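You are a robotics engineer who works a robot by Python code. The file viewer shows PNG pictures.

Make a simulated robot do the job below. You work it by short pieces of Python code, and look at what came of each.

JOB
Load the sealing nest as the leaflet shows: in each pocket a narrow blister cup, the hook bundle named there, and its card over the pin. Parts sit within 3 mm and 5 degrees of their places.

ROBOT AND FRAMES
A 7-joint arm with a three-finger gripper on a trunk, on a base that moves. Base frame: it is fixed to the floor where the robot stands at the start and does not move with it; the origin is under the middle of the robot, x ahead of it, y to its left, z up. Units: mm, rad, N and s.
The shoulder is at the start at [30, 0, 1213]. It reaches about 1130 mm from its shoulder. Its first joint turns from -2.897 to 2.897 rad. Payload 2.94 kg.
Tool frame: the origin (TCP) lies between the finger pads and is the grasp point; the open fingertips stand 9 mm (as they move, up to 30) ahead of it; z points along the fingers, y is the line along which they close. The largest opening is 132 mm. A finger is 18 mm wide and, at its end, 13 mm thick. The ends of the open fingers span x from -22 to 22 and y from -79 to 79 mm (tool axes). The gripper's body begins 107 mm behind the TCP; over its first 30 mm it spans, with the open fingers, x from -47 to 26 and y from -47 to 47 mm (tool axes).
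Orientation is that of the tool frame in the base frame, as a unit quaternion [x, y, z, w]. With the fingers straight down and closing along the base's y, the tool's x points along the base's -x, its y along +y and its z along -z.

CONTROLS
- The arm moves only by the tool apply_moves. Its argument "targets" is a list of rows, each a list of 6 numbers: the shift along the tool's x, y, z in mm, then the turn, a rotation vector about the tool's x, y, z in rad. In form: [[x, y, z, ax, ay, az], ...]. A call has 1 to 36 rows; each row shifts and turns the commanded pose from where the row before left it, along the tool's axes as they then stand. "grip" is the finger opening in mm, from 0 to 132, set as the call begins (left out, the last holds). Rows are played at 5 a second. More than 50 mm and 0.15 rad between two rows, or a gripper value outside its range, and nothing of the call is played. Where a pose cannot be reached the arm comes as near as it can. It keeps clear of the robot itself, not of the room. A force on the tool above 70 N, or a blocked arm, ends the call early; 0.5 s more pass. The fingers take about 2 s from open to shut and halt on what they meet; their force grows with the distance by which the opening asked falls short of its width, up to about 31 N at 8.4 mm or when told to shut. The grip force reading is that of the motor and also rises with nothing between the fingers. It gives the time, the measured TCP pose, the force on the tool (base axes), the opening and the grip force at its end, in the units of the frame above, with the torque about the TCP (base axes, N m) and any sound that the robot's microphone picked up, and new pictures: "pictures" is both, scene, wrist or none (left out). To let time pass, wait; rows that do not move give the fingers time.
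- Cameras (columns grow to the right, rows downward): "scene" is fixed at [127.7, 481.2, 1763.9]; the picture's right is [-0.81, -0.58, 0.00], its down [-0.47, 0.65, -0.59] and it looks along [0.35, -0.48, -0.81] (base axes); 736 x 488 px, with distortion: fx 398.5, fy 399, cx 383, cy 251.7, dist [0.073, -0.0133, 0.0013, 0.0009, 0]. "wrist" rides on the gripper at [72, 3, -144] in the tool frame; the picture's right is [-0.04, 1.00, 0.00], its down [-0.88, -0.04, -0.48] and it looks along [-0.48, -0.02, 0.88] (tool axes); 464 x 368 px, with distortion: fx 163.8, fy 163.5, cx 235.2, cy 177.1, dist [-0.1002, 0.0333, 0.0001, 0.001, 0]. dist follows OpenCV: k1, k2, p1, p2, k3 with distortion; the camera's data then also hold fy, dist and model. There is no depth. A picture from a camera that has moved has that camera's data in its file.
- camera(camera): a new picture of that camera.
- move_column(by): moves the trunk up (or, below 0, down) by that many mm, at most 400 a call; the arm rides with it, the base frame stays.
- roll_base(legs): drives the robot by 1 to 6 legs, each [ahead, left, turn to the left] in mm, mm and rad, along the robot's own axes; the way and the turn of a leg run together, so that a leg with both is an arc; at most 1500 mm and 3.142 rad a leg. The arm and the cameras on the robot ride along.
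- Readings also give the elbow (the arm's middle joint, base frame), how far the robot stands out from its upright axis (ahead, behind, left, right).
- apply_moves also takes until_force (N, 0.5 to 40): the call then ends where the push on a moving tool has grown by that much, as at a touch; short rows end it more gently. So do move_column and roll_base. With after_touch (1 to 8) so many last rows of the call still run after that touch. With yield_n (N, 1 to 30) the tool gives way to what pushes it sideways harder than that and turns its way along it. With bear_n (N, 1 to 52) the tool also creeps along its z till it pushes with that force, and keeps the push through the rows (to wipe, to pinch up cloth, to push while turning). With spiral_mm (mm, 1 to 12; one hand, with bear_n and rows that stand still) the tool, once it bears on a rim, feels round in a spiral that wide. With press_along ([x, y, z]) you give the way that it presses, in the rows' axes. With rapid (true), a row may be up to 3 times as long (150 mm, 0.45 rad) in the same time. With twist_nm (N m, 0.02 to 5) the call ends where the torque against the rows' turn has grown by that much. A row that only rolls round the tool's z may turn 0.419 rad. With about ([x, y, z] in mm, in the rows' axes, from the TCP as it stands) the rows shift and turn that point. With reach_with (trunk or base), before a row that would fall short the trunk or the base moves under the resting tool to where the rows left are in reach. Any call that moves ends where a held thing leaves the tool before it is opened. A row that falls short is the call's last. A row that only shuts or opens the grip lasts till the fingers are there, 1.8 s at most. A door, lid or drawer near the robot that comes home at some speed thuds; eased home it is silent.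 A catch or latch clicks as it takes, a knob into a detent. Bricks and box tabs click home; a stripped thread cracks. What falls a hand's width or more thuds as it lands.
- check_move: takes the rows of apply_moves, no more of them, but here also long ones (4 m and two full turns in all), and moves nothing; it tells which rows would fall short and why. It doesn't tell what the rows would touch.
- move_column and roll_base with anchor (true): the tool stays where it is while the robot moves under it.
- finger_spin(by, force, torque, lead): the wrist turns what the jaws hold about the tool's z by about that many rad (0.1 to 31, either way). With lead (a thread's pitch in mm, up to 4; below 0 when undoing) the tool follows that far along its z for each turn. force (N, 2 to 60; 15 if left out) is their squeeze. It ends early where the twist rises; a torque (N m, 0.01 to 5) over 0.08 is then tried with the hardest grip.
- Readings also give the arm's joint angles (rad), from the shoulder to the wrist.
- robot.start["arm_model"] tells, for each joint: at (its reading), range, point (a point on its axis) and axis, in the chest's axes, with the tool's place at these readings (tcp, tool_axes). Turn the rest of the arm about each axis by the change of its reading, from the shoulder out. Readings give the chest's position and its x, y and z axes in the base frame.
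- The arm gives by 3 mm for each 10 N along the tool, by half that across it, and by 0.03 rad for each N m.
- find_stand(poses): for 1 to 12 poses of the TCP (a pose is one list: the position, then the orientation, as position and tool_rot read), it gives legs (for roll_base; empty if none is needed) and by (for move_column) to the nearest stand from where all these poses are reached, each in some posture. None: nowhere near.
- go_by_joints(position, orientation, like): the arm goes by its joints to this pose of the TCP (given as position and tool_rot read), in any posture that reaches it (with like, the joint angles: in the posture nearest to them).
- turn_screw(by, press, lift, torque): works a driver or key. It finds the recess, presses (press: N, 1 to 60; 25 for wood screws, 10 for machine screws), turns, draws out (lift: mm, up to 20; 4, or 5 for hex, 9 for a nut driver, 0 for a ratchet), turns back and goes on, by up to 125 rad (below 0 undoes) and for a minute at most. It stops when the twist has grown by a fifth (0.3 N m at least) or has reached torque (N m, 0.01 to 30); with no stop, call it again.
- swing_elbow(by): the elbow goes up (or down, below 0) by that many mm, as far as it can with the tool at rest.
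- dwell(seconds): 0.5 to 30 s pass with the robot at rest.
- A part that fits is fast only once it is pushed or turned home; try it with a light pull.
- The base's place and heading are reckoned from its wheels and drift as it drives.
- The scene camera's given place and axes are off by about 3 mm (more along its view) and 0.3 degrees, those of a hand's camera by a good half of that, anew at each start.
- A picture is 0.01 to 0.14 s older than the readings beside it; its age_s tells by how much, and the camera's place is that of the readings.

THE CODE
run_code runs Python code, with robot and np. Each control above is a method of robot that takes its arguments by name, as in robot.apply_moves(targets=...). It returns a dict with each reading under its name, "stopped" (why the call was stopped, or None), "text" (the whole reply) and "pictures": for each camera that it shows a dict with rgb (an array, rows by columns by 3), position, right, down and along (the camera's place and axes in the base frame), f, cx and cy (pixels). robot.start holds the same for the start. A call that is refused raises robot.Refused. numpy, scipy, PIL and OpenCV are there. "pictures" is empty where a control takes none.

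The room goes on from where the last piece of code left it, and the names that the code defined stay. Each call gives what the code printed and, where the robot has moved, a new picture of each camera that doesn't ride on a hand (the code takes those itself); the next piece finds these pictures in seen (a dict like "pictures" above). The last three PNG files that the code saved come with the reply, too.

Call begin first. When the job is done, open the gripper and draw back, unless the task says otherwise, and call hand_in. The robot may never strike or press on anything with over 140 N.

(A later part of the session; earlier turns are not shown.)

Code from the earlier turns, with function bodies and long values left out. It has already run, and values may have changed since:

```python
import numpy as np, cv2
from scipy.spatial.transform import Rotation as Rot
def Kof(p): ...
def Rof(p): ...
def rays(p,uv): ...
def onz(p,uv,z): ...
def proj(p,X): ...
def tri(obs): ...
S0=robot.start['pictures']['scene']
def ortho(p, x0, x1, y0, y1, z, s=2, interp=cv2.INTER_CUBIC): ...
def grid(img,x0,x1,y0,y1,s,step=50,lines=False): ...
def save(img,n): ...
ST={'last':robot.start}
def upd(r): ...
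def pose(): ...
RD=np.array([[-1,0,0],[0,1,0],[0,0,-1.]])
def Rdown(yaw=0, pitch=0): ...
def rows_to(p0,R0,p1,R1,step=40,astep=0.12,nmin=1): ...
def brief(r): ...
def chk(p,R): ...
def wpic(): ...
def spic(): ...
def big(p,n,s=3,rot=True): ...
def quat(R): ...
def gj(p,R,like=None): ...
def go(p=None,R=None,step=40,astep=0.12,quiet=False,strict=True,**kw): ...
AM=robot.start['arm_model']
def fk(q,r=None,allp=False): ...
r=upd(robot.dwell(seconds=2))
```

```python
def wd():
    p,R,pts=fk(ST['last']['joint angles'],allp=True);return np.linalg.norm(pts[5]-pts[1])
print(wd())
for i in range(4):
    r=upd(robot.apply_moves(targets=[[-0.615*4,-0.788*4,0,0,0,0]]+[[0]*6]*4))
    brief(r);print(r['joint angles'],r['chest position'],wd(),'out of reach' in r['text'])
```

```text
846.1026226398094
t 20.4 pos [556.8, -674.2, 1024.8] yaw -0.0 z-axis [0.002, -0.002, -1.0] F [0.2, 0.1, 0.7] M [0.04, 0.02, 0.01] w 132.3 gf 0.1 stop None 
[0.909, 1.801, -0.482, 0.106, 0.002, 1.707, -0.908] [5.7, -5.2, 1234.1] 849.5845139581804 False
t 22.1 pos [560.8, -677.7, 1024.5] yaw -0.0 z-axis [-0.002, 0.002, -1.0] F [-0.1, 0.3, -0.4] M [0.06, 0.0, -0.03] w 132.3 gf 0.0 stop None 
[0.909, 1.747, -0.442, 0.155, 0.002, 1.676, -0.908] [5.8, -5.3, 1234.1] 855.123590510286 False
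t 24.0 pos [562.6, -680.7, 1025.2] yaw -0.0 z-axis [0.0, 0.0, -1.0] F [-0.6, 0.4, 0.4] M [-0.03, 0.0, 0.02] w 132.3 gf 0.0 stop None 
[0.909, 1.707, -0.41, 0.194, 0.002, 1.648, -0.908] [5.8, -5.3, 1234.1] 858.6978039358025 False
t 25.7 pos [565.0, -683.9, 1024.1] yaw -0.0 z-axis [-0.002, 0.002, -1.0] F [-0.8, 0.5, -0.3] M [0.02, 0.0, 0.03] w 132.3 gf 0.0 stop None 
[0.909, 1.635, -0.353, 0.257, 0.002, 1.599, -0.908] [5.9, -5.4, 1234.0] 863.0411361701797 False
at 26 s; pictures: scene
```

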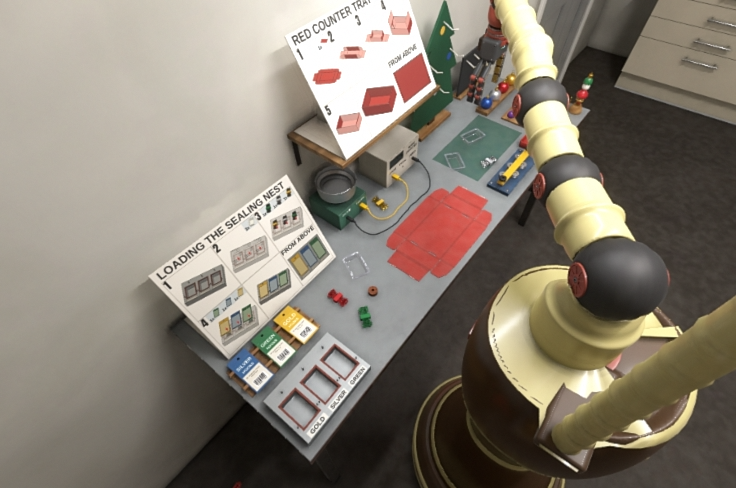

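```python
r=upd(robot.swing_elbow(by=60));brief(r);print(r['joint angles'],r['elbow'],wd(),'out of reach' in r['text'])
r=upd(robot.apply_moves(targets=[[-0.615*2,-0.788*2,0,0,0,0]]+[[0]*6]*4))
brief(r);print(r['joint angles'],r['chest position'],wd(),'out of reach' in r['text'])
r=upd(robot.swing_elbow(by=60));brief(r);print(r['joint angles'],r['elbow'],wd(),'out of reach' in r['text'])
```

```text
t 26.4 pos [564.5, -682.8, 1023.8] yaw -0.0 z-axis [-0.002, 0.002, -1.0] F [0.2, -0.8, -0.3] M [0.04, -0.01, -0.01] w 132.3 gf 0.0 stop None 
[0.909, 1.632, -0.351, 0.258, 0.002, 1.599, -0.908] [307.7, -353.9, 1247.5] 863.1262559674486 True
t 27.5 pos [565.2, -686.1, 1024.6] yaw -0.0 z-axis [-0.002, 0.002, -1.0] F [-0.2, -0.5, -0.9] M [0.01, -0.02, -0.01] w 132.3 gf 0.2 stop None 
[0.909, 1.588, -0.311, 0.286, 0.002, 1.574, -0.908] [5.8, -5.4, 1234.1] 864.6677488421767 False
t 28.0 pos [565.2, -686.0, 1024.5] yaw -0.0 z-axis [-0.002, 0.002, -1.0] F [-0.2, 0.1, 0.7] M [-0.01, -0.02, 0.01] w 132.3 gf 0.0 stop None 
[0.909, 1.588, -0.311, 0.286, 0.002, 1.574, -0.908] [304.0, -352.5, 1257.3] 864.6677488421767 True
at 28 s; pictures: scene
```

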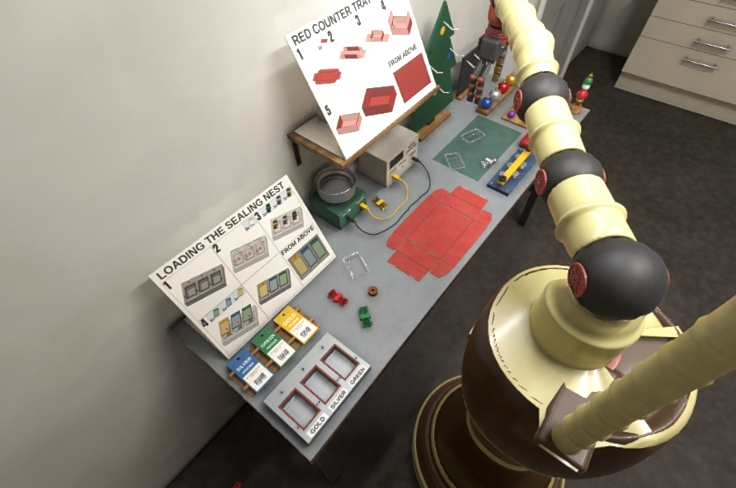

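```python
for i in range(3):
    r=upd(robot.apply_moves(targets=[[-0.615*1.5,-0.788*1.5,0,0,0,0]]+[[0]*6]*6))
    brief(r);print(r['joint angles'],r['chest position'],wd(),'out of reach' in r['text'])
    if r['joint angles'][3]>0.42: break
```

```text
t 31.1 pos [565.6, -685.8, 1024.7] yaw -0.0 z-axis [-0.002, 0.002, -1.0] F [-0.4, 0.8, 0.2] M [0.02, 0.0, -0.01] w 132.3 gf 0.1 stop None 
[0.909, 1.59, -0.312, 0.286, 0.002, 1.574, -0.908] [5.8, -5.4, 1234.1] 864.6467509681994 False
t 31.3 pos [565.6, -685.8, 1024.7] yaw -0.0 z-axis [-0.002, 0.002, -1.0] F [-0.5, -0.5, -0.8] M [-0.02, -0.01, 0.02] w 132.3 gf 0.0 stop None 
[0.909, 1.59, -0.312, 0.286, 0.002, 1.574, -0.908] [5.8, -5.4, 1234.1] 864.6467509681994 True
t 33.0 pos [565.6, -685.8, 1024.7] yaw -0.0 z-axis [-0.002, 0.002, -1.0] F [0.4, 0.2, -0.1] M [-0.02, 0.01, 0.01] w 132.3 gf 0.1 stop None 
[0.909, 1.59, -0.312, 0.286, 0.002, 1.574, -0.908] [5.8, -5.4, 1234.1] 864.6467509681994 False
at 33 s; pictures: scene
```

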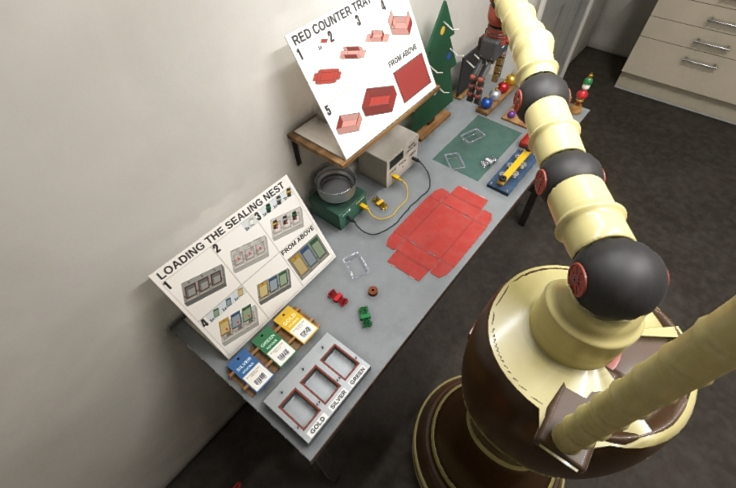

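```python
def jj(r): print(r['position'],r['joint angles'],r['chest position'],round(wd(),1),'OOR' if 'out of reach' in r['text'] else '',r['stopped'])
r=upd(robot.apply_moves(targets=[[0.615*25,0.788*25,0,0,0,0]]+[[0]*6]*3));jj(r)
r=upd(robot.apply_moves(targets=[[-0.615*45,-0.788*45,0,0,0,0]]));jj(r)
r=upd(robot.dwell(seconds=1));jj(r)
```

```text
[549.0, -664.2, 1017.6] [0.909, 1.88, -0.501, -0.003, 0.002, 1.777, -0.908] [6.4, -5.6, 1236.5] 839.2  None
[565.0, -684.9, 1025.8] [0.909, 1.621, -0.319, 0.236, 0.002, 1.599, -0.908] [6.7, -5.9, 1236.5] 863.5 OOR None
[564.6, -684.5, 1024.3] [0.909, 1.621, -0.319, 0.237, 0.002, 1.599, -0.908] [6.7, -5.9, 1236.5] 863.5  None
at 36 s; pictures: scene
```

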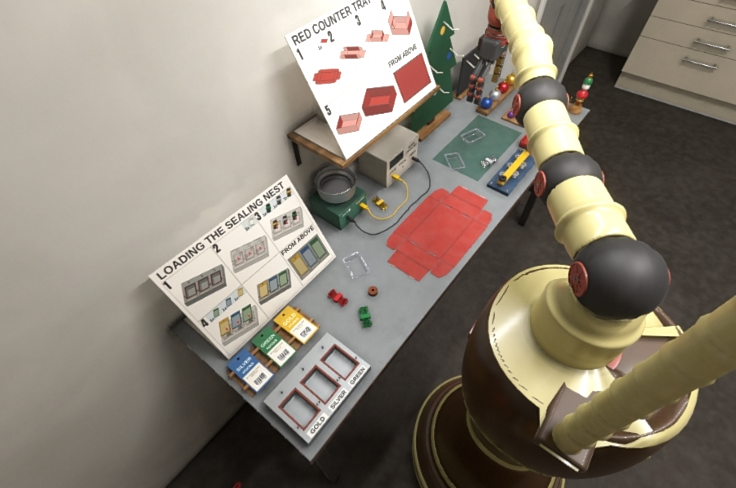

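```python
from scipy.optimize import brentq,least_squares
def target_for(q3,q4,z=1030):
    f=lambda q2:fk([0.909,q2,q3,q4,0,np.pi-q2-q3-q4,-0.909])[0][2]-z
    q2=brentq(f,0.3,2.0);q=[0.909,q2,q3,q4,0,np.pi-q2-q3-q4,-0.909]
    return q,fk(q)[0]
q,p=target_for(-0.42,0.62);print(np.round(q,3).tolist(),p)
r=gj(p,Rdown(),like=q);jj(r)
```

```text
[0.909, 1.511, -0.42, 0.62, 0.0, 1.431, -0.909] [ 559.3 -677.  1030. ]
t 37.6 pos [555.2, -671.8, 1020.4] yaw -0.1 z-axis [-0.012, 0.018, -1.0] F [-1.1, 0.8, -0.1] M [-0.08, -0.08, -0.03] w 132.3 gf 0.0 stop None 
[0.909, 1.812, -0.503, 0.164, 0.002, 1.682, -0.908]
[555.2, -671.8, 1020.4] [0.909, 1.812, -0.503, 0.164, 0.002, 1.682, -0.908] [6.5, -6.0, 1247.0] 851.9  None
at 38 s; pictures: scene
```

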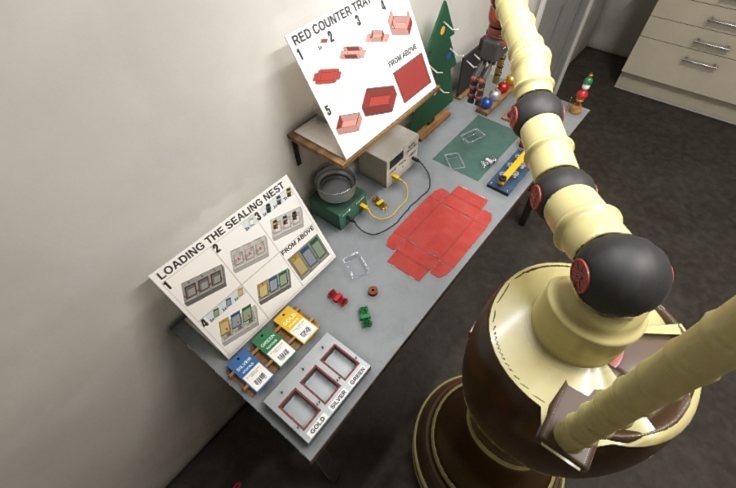

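```python
r=upd(robot.dwell(seconds=2));jj(r)
q,p=target_for(-0.40,0.47);print(np.round(q,3).tolist(),p)
r=gj(p,Rdown(),like=q);jj(r)
r=upd(robot.dwell(seconds=2));jj(r);print(r['text'])
```

```text
[556.7, -671.9, 1021.5] [0.909, 1.812, -0.503, 0.157, 0.002, 1.684, -0.908] [6.5, -6.4, 1246.7] 851.5  None
[0.909, 1.58, -0.4, 0.47, 0.0, 1.491, -0.909] [ 562.6 -682.  1030. ]
t 41.9 pos [562.9, -681.8, 1030.1] yaw -0.1 z-axis [-0.004, 0.004, -1.0] F [0.6, -0.9, 1.4] M [0.01, 0.02, 0.01] w 132.3 gf 0.0 stop None 
[0.909, 1.709, -0.433, 0.241, 0.002, 1.621, -0.908]
[562.9, -681.8, 1030.1] [0.909, 1.709, -0.433, 0.241, 0.002, 1.621, -0.908] [6.6, -6.6, 1246.7] 859.5  None
[562.4, -682.9, 1029.1] [0.909, 1.712, -0.435, 0.239, 0.002, 1.621, -0.908] [6.6, -6.5, 1246.7] 859.3  None
clock: 43.9
position: [562.4, -682.9, 1029.1]
tool_rot: [0.001, 1.0, 0.002, -0.002]
contact_force: [0.2, -0.3, 0.1]
mean force: [-0.07, 0.07, 0.36]
moment: [0.02, -0.02, 0.0]
width: 132.3
grip_force: 0.1
joint angles: [0.909, 1.712, -0.435, 0.239, 0.002, 1.621, -0.908]
elbow: [306.0, -353.3, 1241.1]
trunk travel left (down, up): [-311.0, 229.0]
robot x, y, heading: [-5.0, -3.4, 0.003]
stands out: [618.0, 270.0, 270.0, 771.0]
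chest position: [6.6, -6.5, 1246.7]
chest axes: [[1.0, 0.0, -0.0049], [0.0, 1.0, 0.0047], [0.0049, -0.0047, 1.0]]
stops so far: 1
at 44 s; pictures: scene
```

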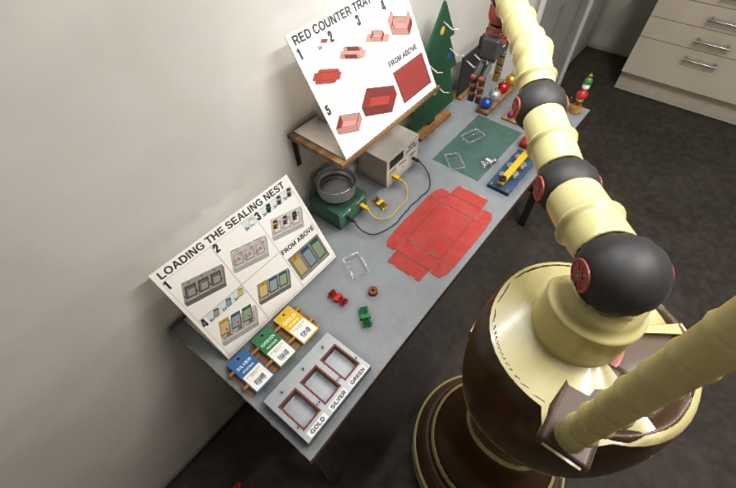

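```python
def sph(az,el,d):
    # TCP (fingers down) for wrist at azimuth az (rad, = -q1), elevation el, distance d from the shoulder
    p,R,pts=fk(ST['last']['joint angles'],allp=True)
    return pts[1]+d*np.array([np.cos(el)*np.cos(az),np.cos(el)*np.sin(az),np.sin(el)])+np.array([0,0,-266.5])
print(sph(-0.909,0.055,859.5),pose()[0])
p0,R0=pose()
P=[sph(-0.909-0.2*k/8,0.055+0.25*k/8,856) for k in range(1,9)]
P=[p0]+P
rows=[[float(x) for x in RD.T@(P[i+1]-P[i])]+[0,0,0] for i in range(8)]
print(robot.check_move(targets=rows)['text'])
r=upd(robot.apply_moves(targets=rows));jj(r)
r=upd(robot.dwell(seconds=1));jj(r)
```

```text
[ 561.5 -680.4 1028.4] [ 562.4 -682.9 1029.1]
every row is in reach
[398.4, -732.0, 1242.5] [1.107, 1.487, -0.496, 0.253, 0.002, 1.894, -1.107] [3.5, -5.6, 1237.2] 856.8  None
[397.7, -730.3, 1241.7] [1.107, 1.489, -0.499, 0.251, 0.002, 1.895, -1.105] [3.4, -5.7, 1237.2] 856.5  None
at 47 s; pictures: scene
```

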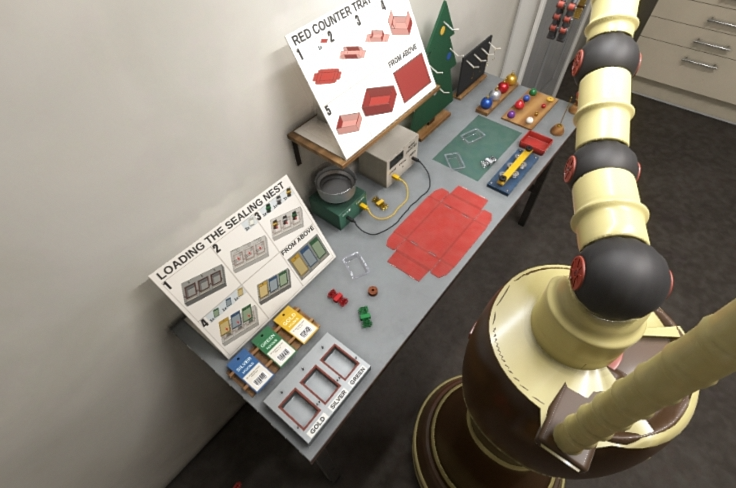

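```python
def sphnow():
    p,R,pts=fk(ST['last']['joint angles'],allp=True);v=pts[5]-pts[1];d=np.linalg.norm(v)
    return np.arctan2(v[1],v[0]),np.arcsin(v[2]/d),d
def arc(dl,dd,n,tail=0):
    az,el,d=sphnow()
    P=[sph(az,el+dl*k/n,d+dd*k/n) for k in range(n+1)]
    rows=[[float(x) for x in RD.T@(P[i+1]-P[i])]+[0,0,0] for i in range(n)]+[[0]*6]*tail
    r=upd(robot.apply_moves(targets=rows));jj(r);return r
r=arc(0.08,4,4,2)
print(sphnow())
```

```text
[388.1, -714.8, 1303.9] [1.108, 1.36, -0.471, 0.321, 0.002, 1.929, -1.107] [3.4, -5.6, 1237.2] 860.1  None
(np.float64(-1.1077526568626812), np.float64(0.40342527326281025), np.float64(860.1340357122046))
at 49 s; pictures: scene
```

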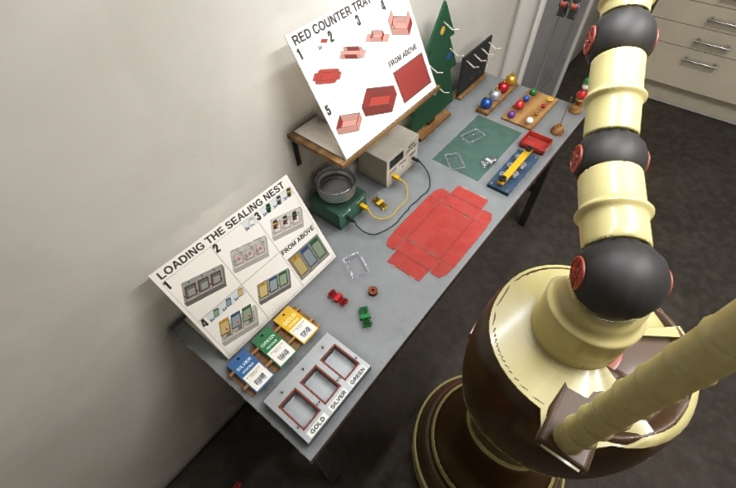

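```python
r=arc(0.0,2,1,3)
r=arc(-0.11,0,2,0)
```

```text
[387.9, -714.8, 1305.9] [1.108, 1.316, -0.424, 0.335, 0.002, 1.911, -1.107] [3.4, -5.5, 1237.2] 862.2  None
[405.2, -747.7, 1218.2] [1.107, 1.326, -0.26, 0.293, 0.002, 1.78, -1.105] [4.9, -6.2, 1237.6] 865.6  None
at 51 s; pictures: scene
```

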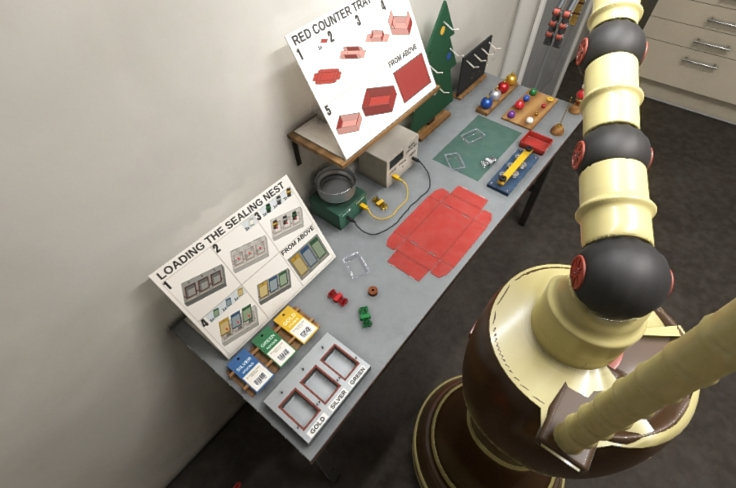

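```python
r=arc(-0.11,0,2,0)
```

```text
[412.8, -767.6, 1122.4] [1.11, 1.335, -0.201, 0.415, 0.002, 1.588, -1.108] [4.3, -7.3, 1237.2] 864.4  None
at 53 s; pictures: scene
```

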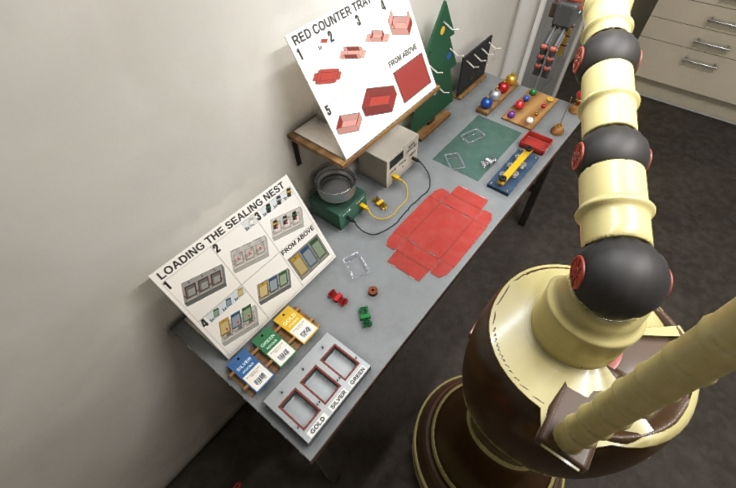

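```python
r=arc(-0.06,-30,3,0)
assert r['joint angles'][3]>0.6
def wdist(p,R):
    _,_,pts=fk(ST['last']['joint angles'],allp=True)
    return np.linalg.norm(np.array(p)-R[:,2]*266.5-pts[1])
_go=go
def go(p=None,R=None,**kw):
    p0,R0=pose()
    d=wdist(p0 if p is None else p,R0 if R is None else R)
    if d>835: raise RuntimeError('too far: wrist distance %.0f'%d)
    return _go(p,R,**kw)
r=go([400,-480,1020],Rdown());jj(r)
```

```text
[404.3, -746.9, 1067.3] [1.108, 1.141, -0.094, 0.78, 0.002, 1.311, -1.108] [3.5, -6.8, 1236.5] 834.2  None
t 56.6 pos [398.6, -479.9, 1020.0] yaw -0.1 z-axis [-0.002, 0.004, -1.0] F [0.1, 0.4, 0.5] M [0.03, -0.01, 0.02] w 132.3 gf 0.1 stop None 
[398.6, -479.9, 1020.0] [0.918, 0.504, 0.22, 1.665, 0.002, 0.749, -0.918] [4.3, -4.9, 1228.6] 603.0  None
at 57 s; pictures: scene
```

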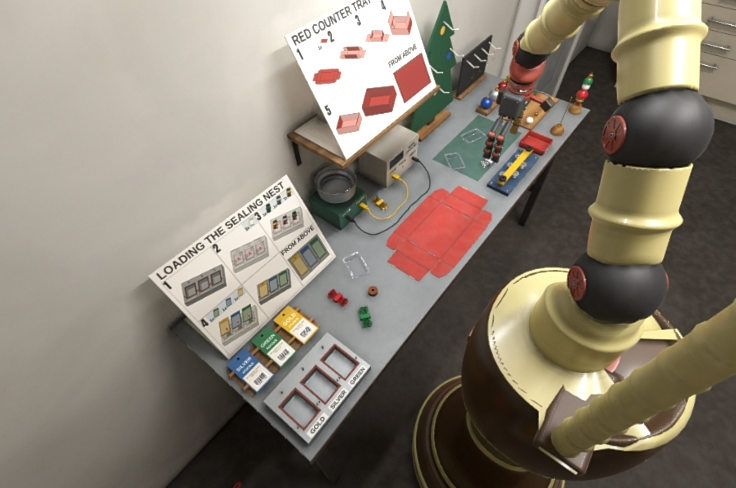

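```python
r=go([560,-270,900],Rdown())
W2=wpic();big(W2,'a.png')
r=go([580,-30,830],Rdown())
W3=wpic();big(W3,'b.png')
r=go([560,180,900],Rdown(0,20))
W4=wpic();big(W4,'c.png')
jj(r)
```

```text
t 59.3 pos [563.3, -269.9, 898.6] yaw -0.2 z-axis [0.004, -0.004, -1.0] F [-0.5, -0.7, 0.0] M [-0.02, -0.01, 0.0] w 132.3 gf 0.0 stop None 
t 61.8 pos [577.4, -30.8, 829.0] yaw 0.5 z-axis [0.0, -0.004, -1.0] F [-0.5, -0.7, -0.7] M [0.02, -0.01, -0.01] w 132.3 gf 0.0 stop None 
t 64.2 pos [558.5, 183.0, 903.6] yaw -0.2 z-axis [0.341, -0.004, -0.94] F [0.2, 0.1, 0.2] M [-0.01, -0.01, 0.0] w 132.3 gf 0.0 stop None 
[558.5, 183.0, 903.6] [-0.396, 0.122, 0.949, 1.595, -0.738, 0.202, 1.103] [5.7, 2.9, 1212.9] 472.6  None
at 64 s; pictures: scene, a.png, b.png, c.png
```

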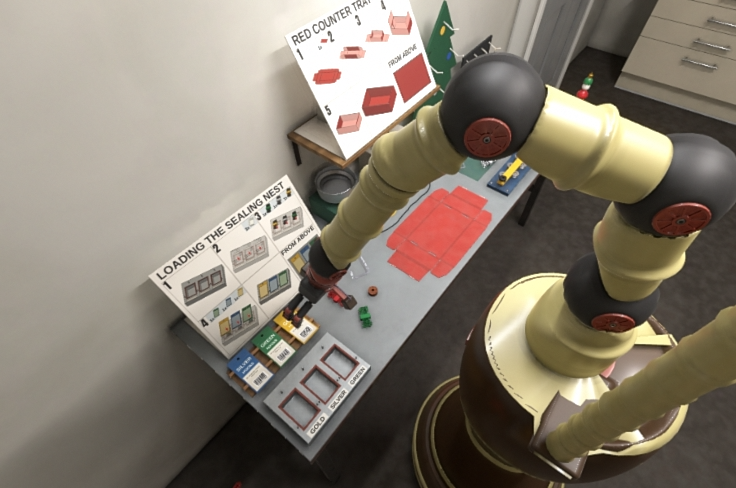

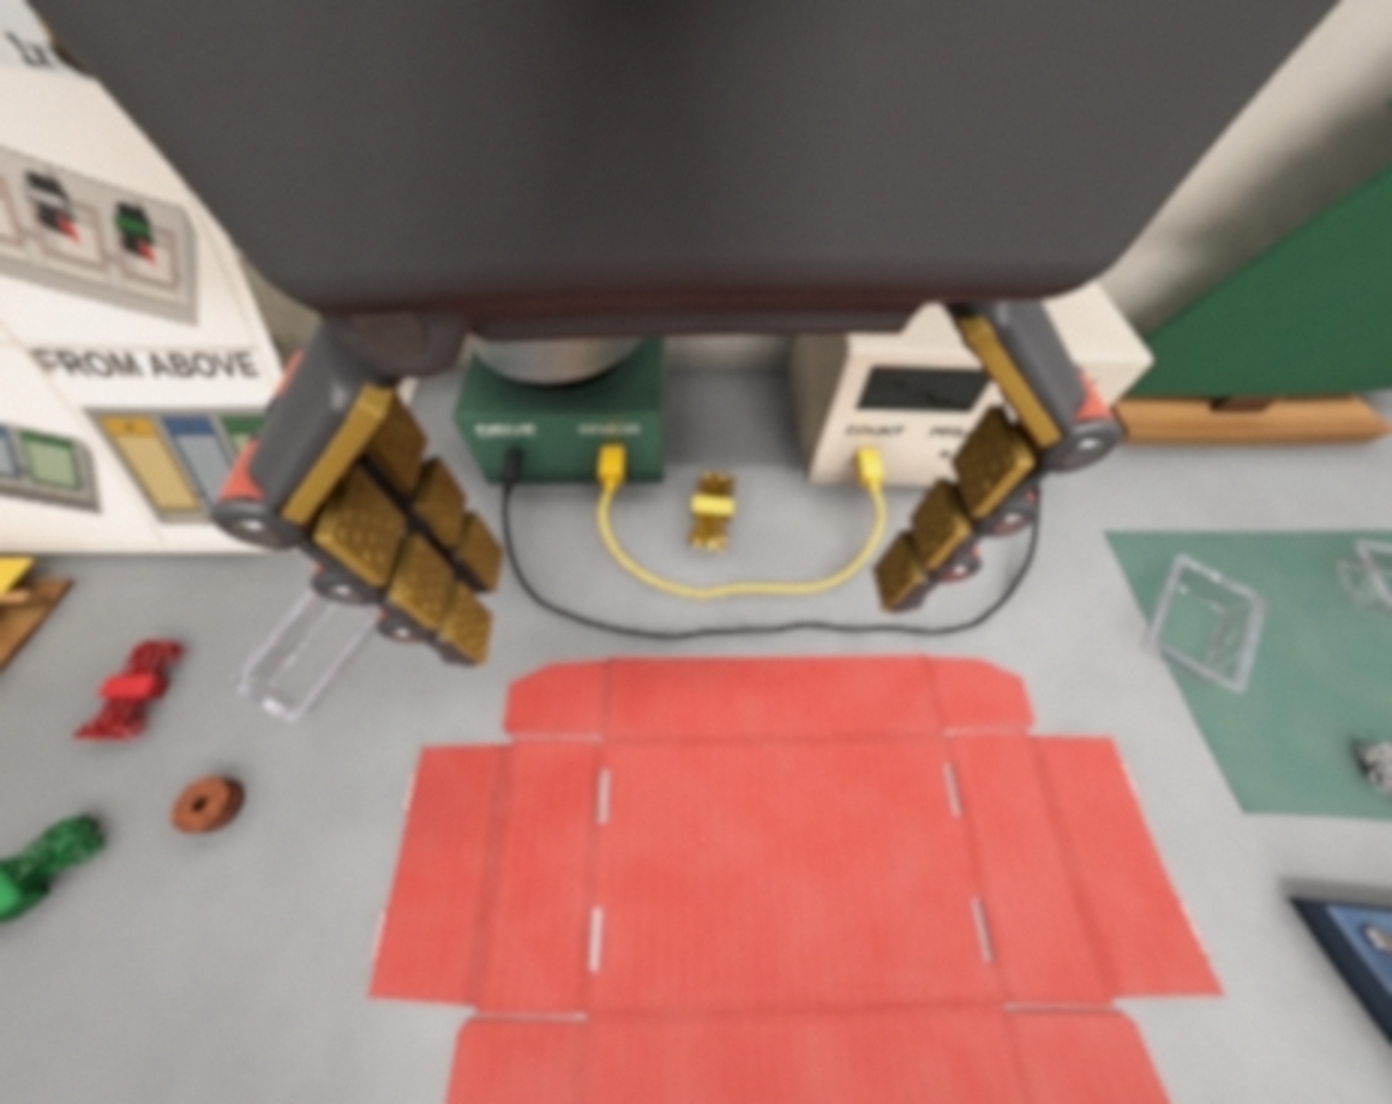

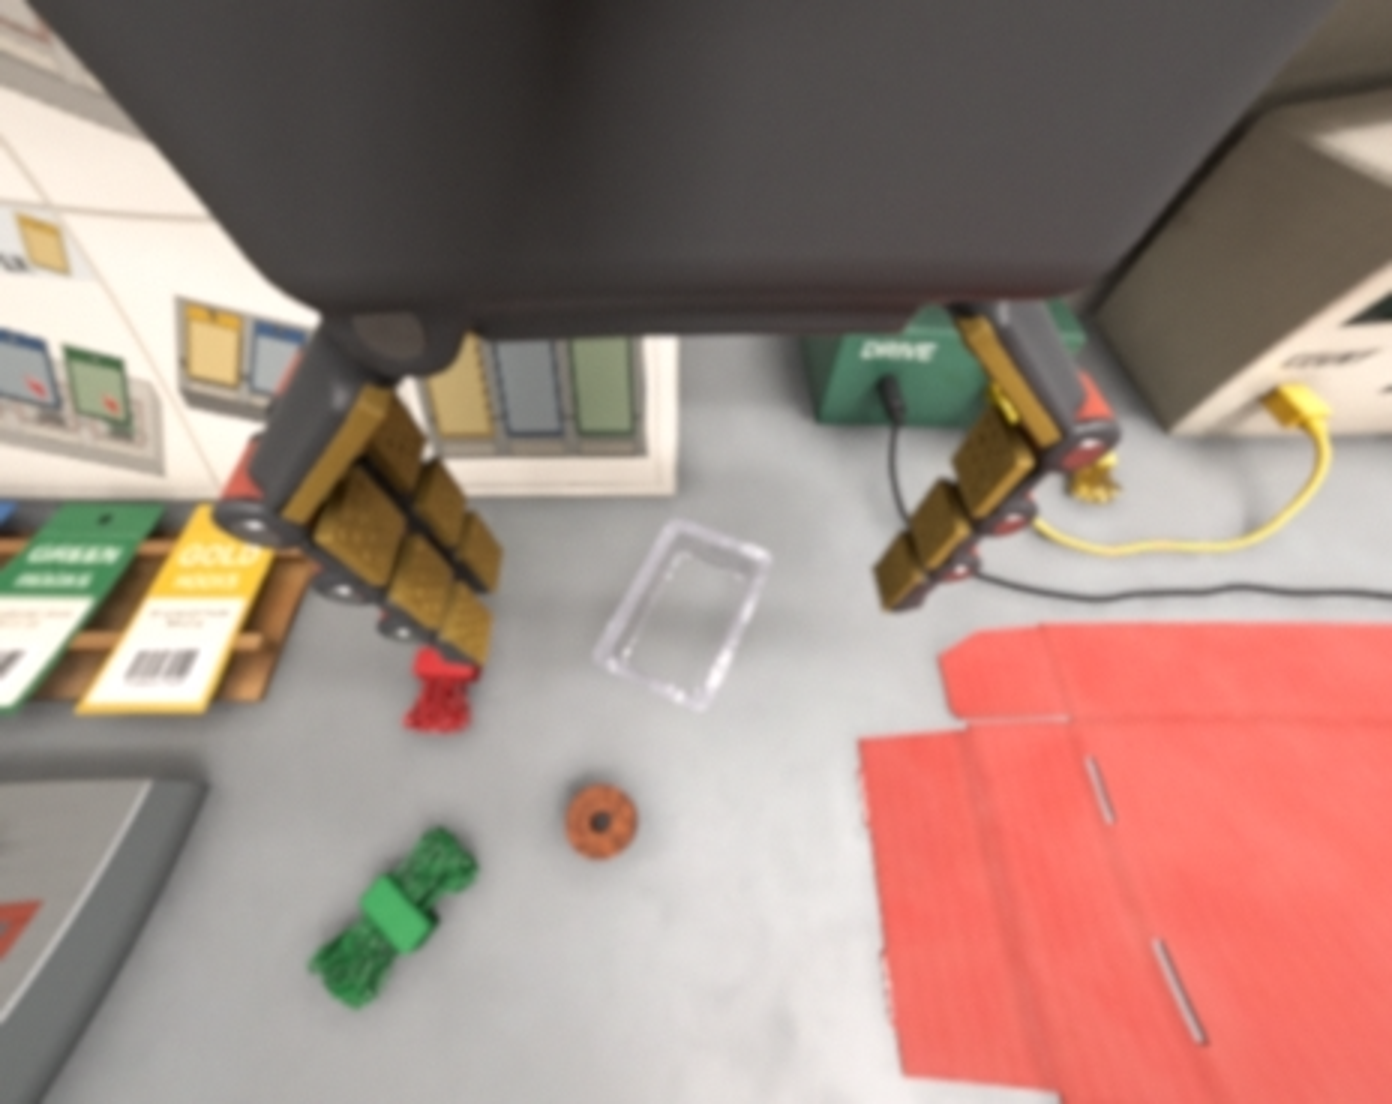

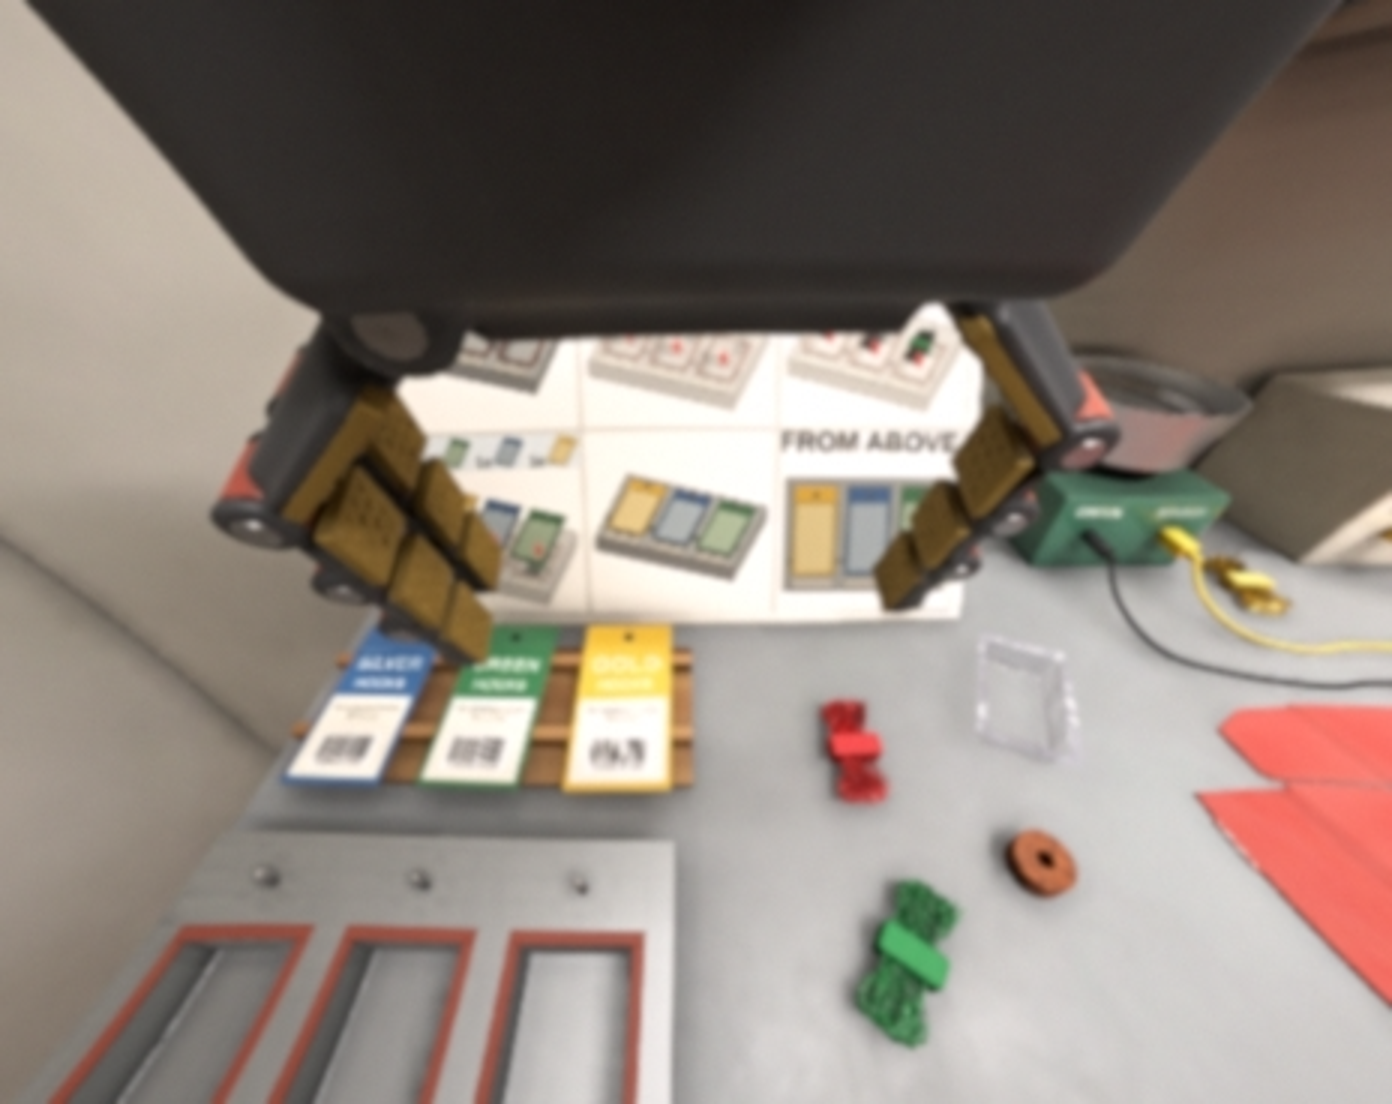

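```python
BL=onz(S0,[(228,358.7)],740)[0];BR=onz(S0,[(336,256)],740)[0]
e=(BR-BL)/np.linalg.norm(BR-BL)
def onplane(p,uv,P0,n):
    d=rays(p,uv);o=np.array(p['position']);return o+d*(((P0-o)@n)/(d@n))[:,None]
TL=onplane(S0,[(148.3,276)],BL,e)[0];TR=onplane(S0,[(287,174.5)],BR,e)[0]
print(BL,BR,TL,TR,np.degrees(np.arctan2(e[0],-e[1])))
def rect(p,TL,TR,BL,s=3):
    w=np.linalg.norm(TR-TL);h=np.linalg.norm(BL-TL)
    U,V=np.meshgrid(np.arange(0,w,1/s)/w,np.arange(0,h,1/s)/h)
    P=TL+U[...,None]*(TR-TL)+V[...,None]*(BL-TL)
    uv=proj(p,P.reshape(-1,3)).reshape(U.shape+(2,)).astype(np.float32)
    return cv2.remap(p['rgb'],uv[...,0],uv[...,1],cv2.INTER_CUBIC)
save(rect(S0,TL,TR,BL),'a.png')
```

```text
[694.6 391.2 740. ] [677.4 -29.5 740. ] [ 839.6  385.3 1002.1] [825.1 -35.5 998.5] -2.3451113012033558
at 64 s; pictures: a.png
```

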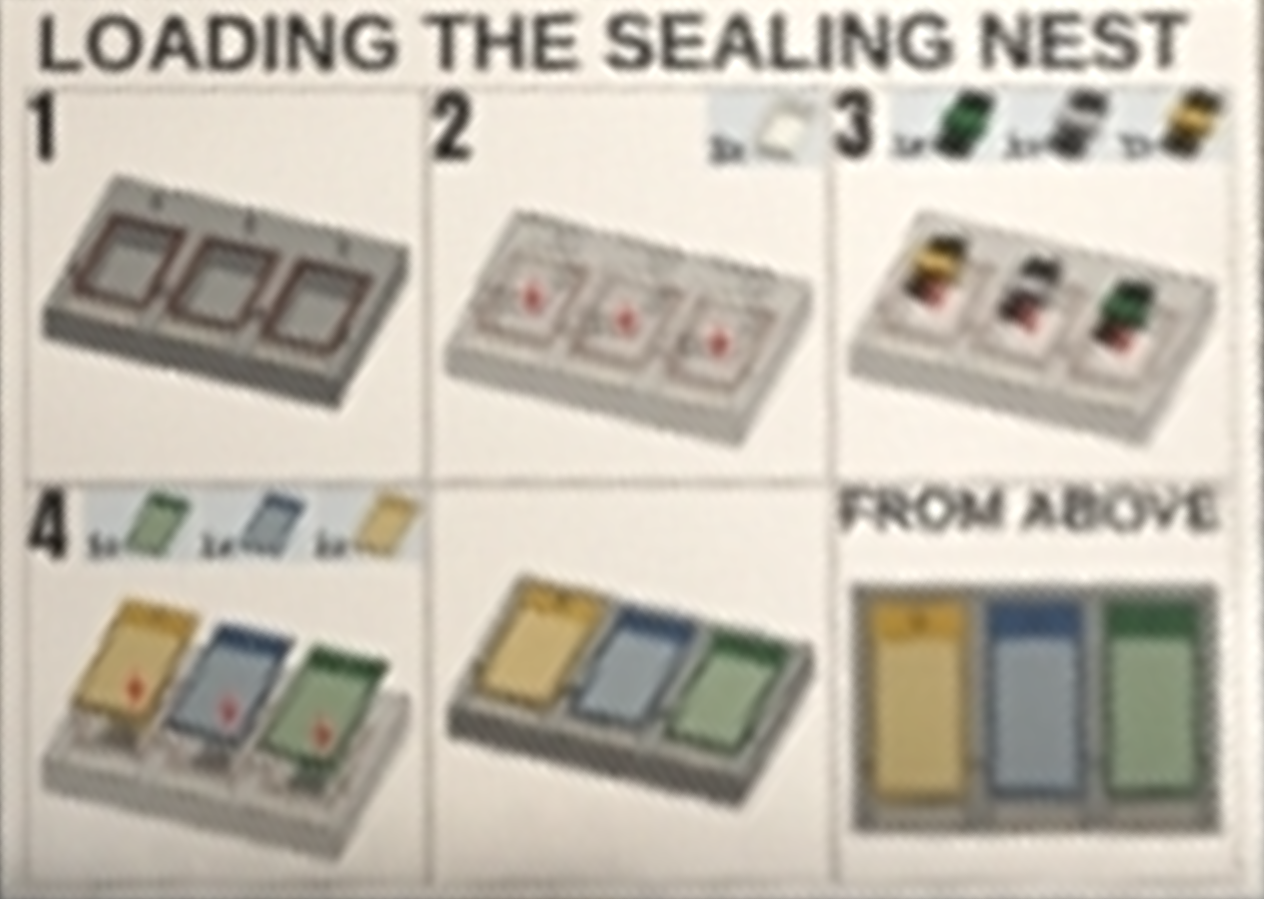

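```python
PIC={}
def shot(name,n=1,settle=True):
    if settle: upd(robot.dwell(seconds=0.5))
    ps=[wpic() for i in range(n)]
    p=dict(ps[0])
    if n>1: p['rgb']=np.clip(np.mean([q['rgb'].astype(float) for q in ps],0)+.5,0,255).astype(np.uint8)
    p['tcp'],p['R']=pose();p['width']=ST['last']['width'];p['base']=ST['last']['robot x, y, heading']
    PIC[name]=p;return p
r=go([470,300,830],Rdown());jj(r)
p=shot('n0');big(p,'a.png')
r=go([570,300,830],Rdown());jj(r)
p=shot('n1');big(p,'b.png')
r=go([510,300,830],Rdown());jj(r)
p=shot('n2');big(p,'c.png')
```

```text
t 66.5 pos [469.7, 299.1, 827.2] yaw 0.1 z-axis [0.004, 0.004, -1.0] F [1.1, 0.8, -0.2] M [0.0, -0.02, 0.01] w 132.3 gf 0.1 stop None 
[469.7, 299.1, 827.2] [-0.593, 0.511, 0.62, 1.623, 0.007, 0.377, 0.583] [4.9, 5.9, 1212.3] 536.1  None
t 68.1 pos [570.4, 298.2, 829.4] yaw 0.2 z-axis [-0.002, -0.002, -1.0] F [-0.5, -0.7, -0.6] M [-0.05, -0.04, -0.02] w 132.3 gf 0.0 stop None 
[570.4, 298.2, 829.4] [-0.504, 0.668, 0.522, 1.403, 0.002, 0.546, 0.499] [5.4, 4.0, 1212.2] 622.2  None
t 69.5 pos [511.0, 300.2, 830.9] yaw -0.3 z-axis [-0.0, -0.004, -1.0] F [0.2, 0.3, -1.1] M [-0.02, 0.02, -0.04] w 132.3 gf 0.0 stop None 
[511.0, 300.2, 830.9] [-0.559, 0.567, 0.585, 1.534, -0.003, 0.454, 0.565] [5.1, 4.3, 1211.4] 571.1  None
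at 70 s; pictures: scene, a.png, b.png, c.png
```

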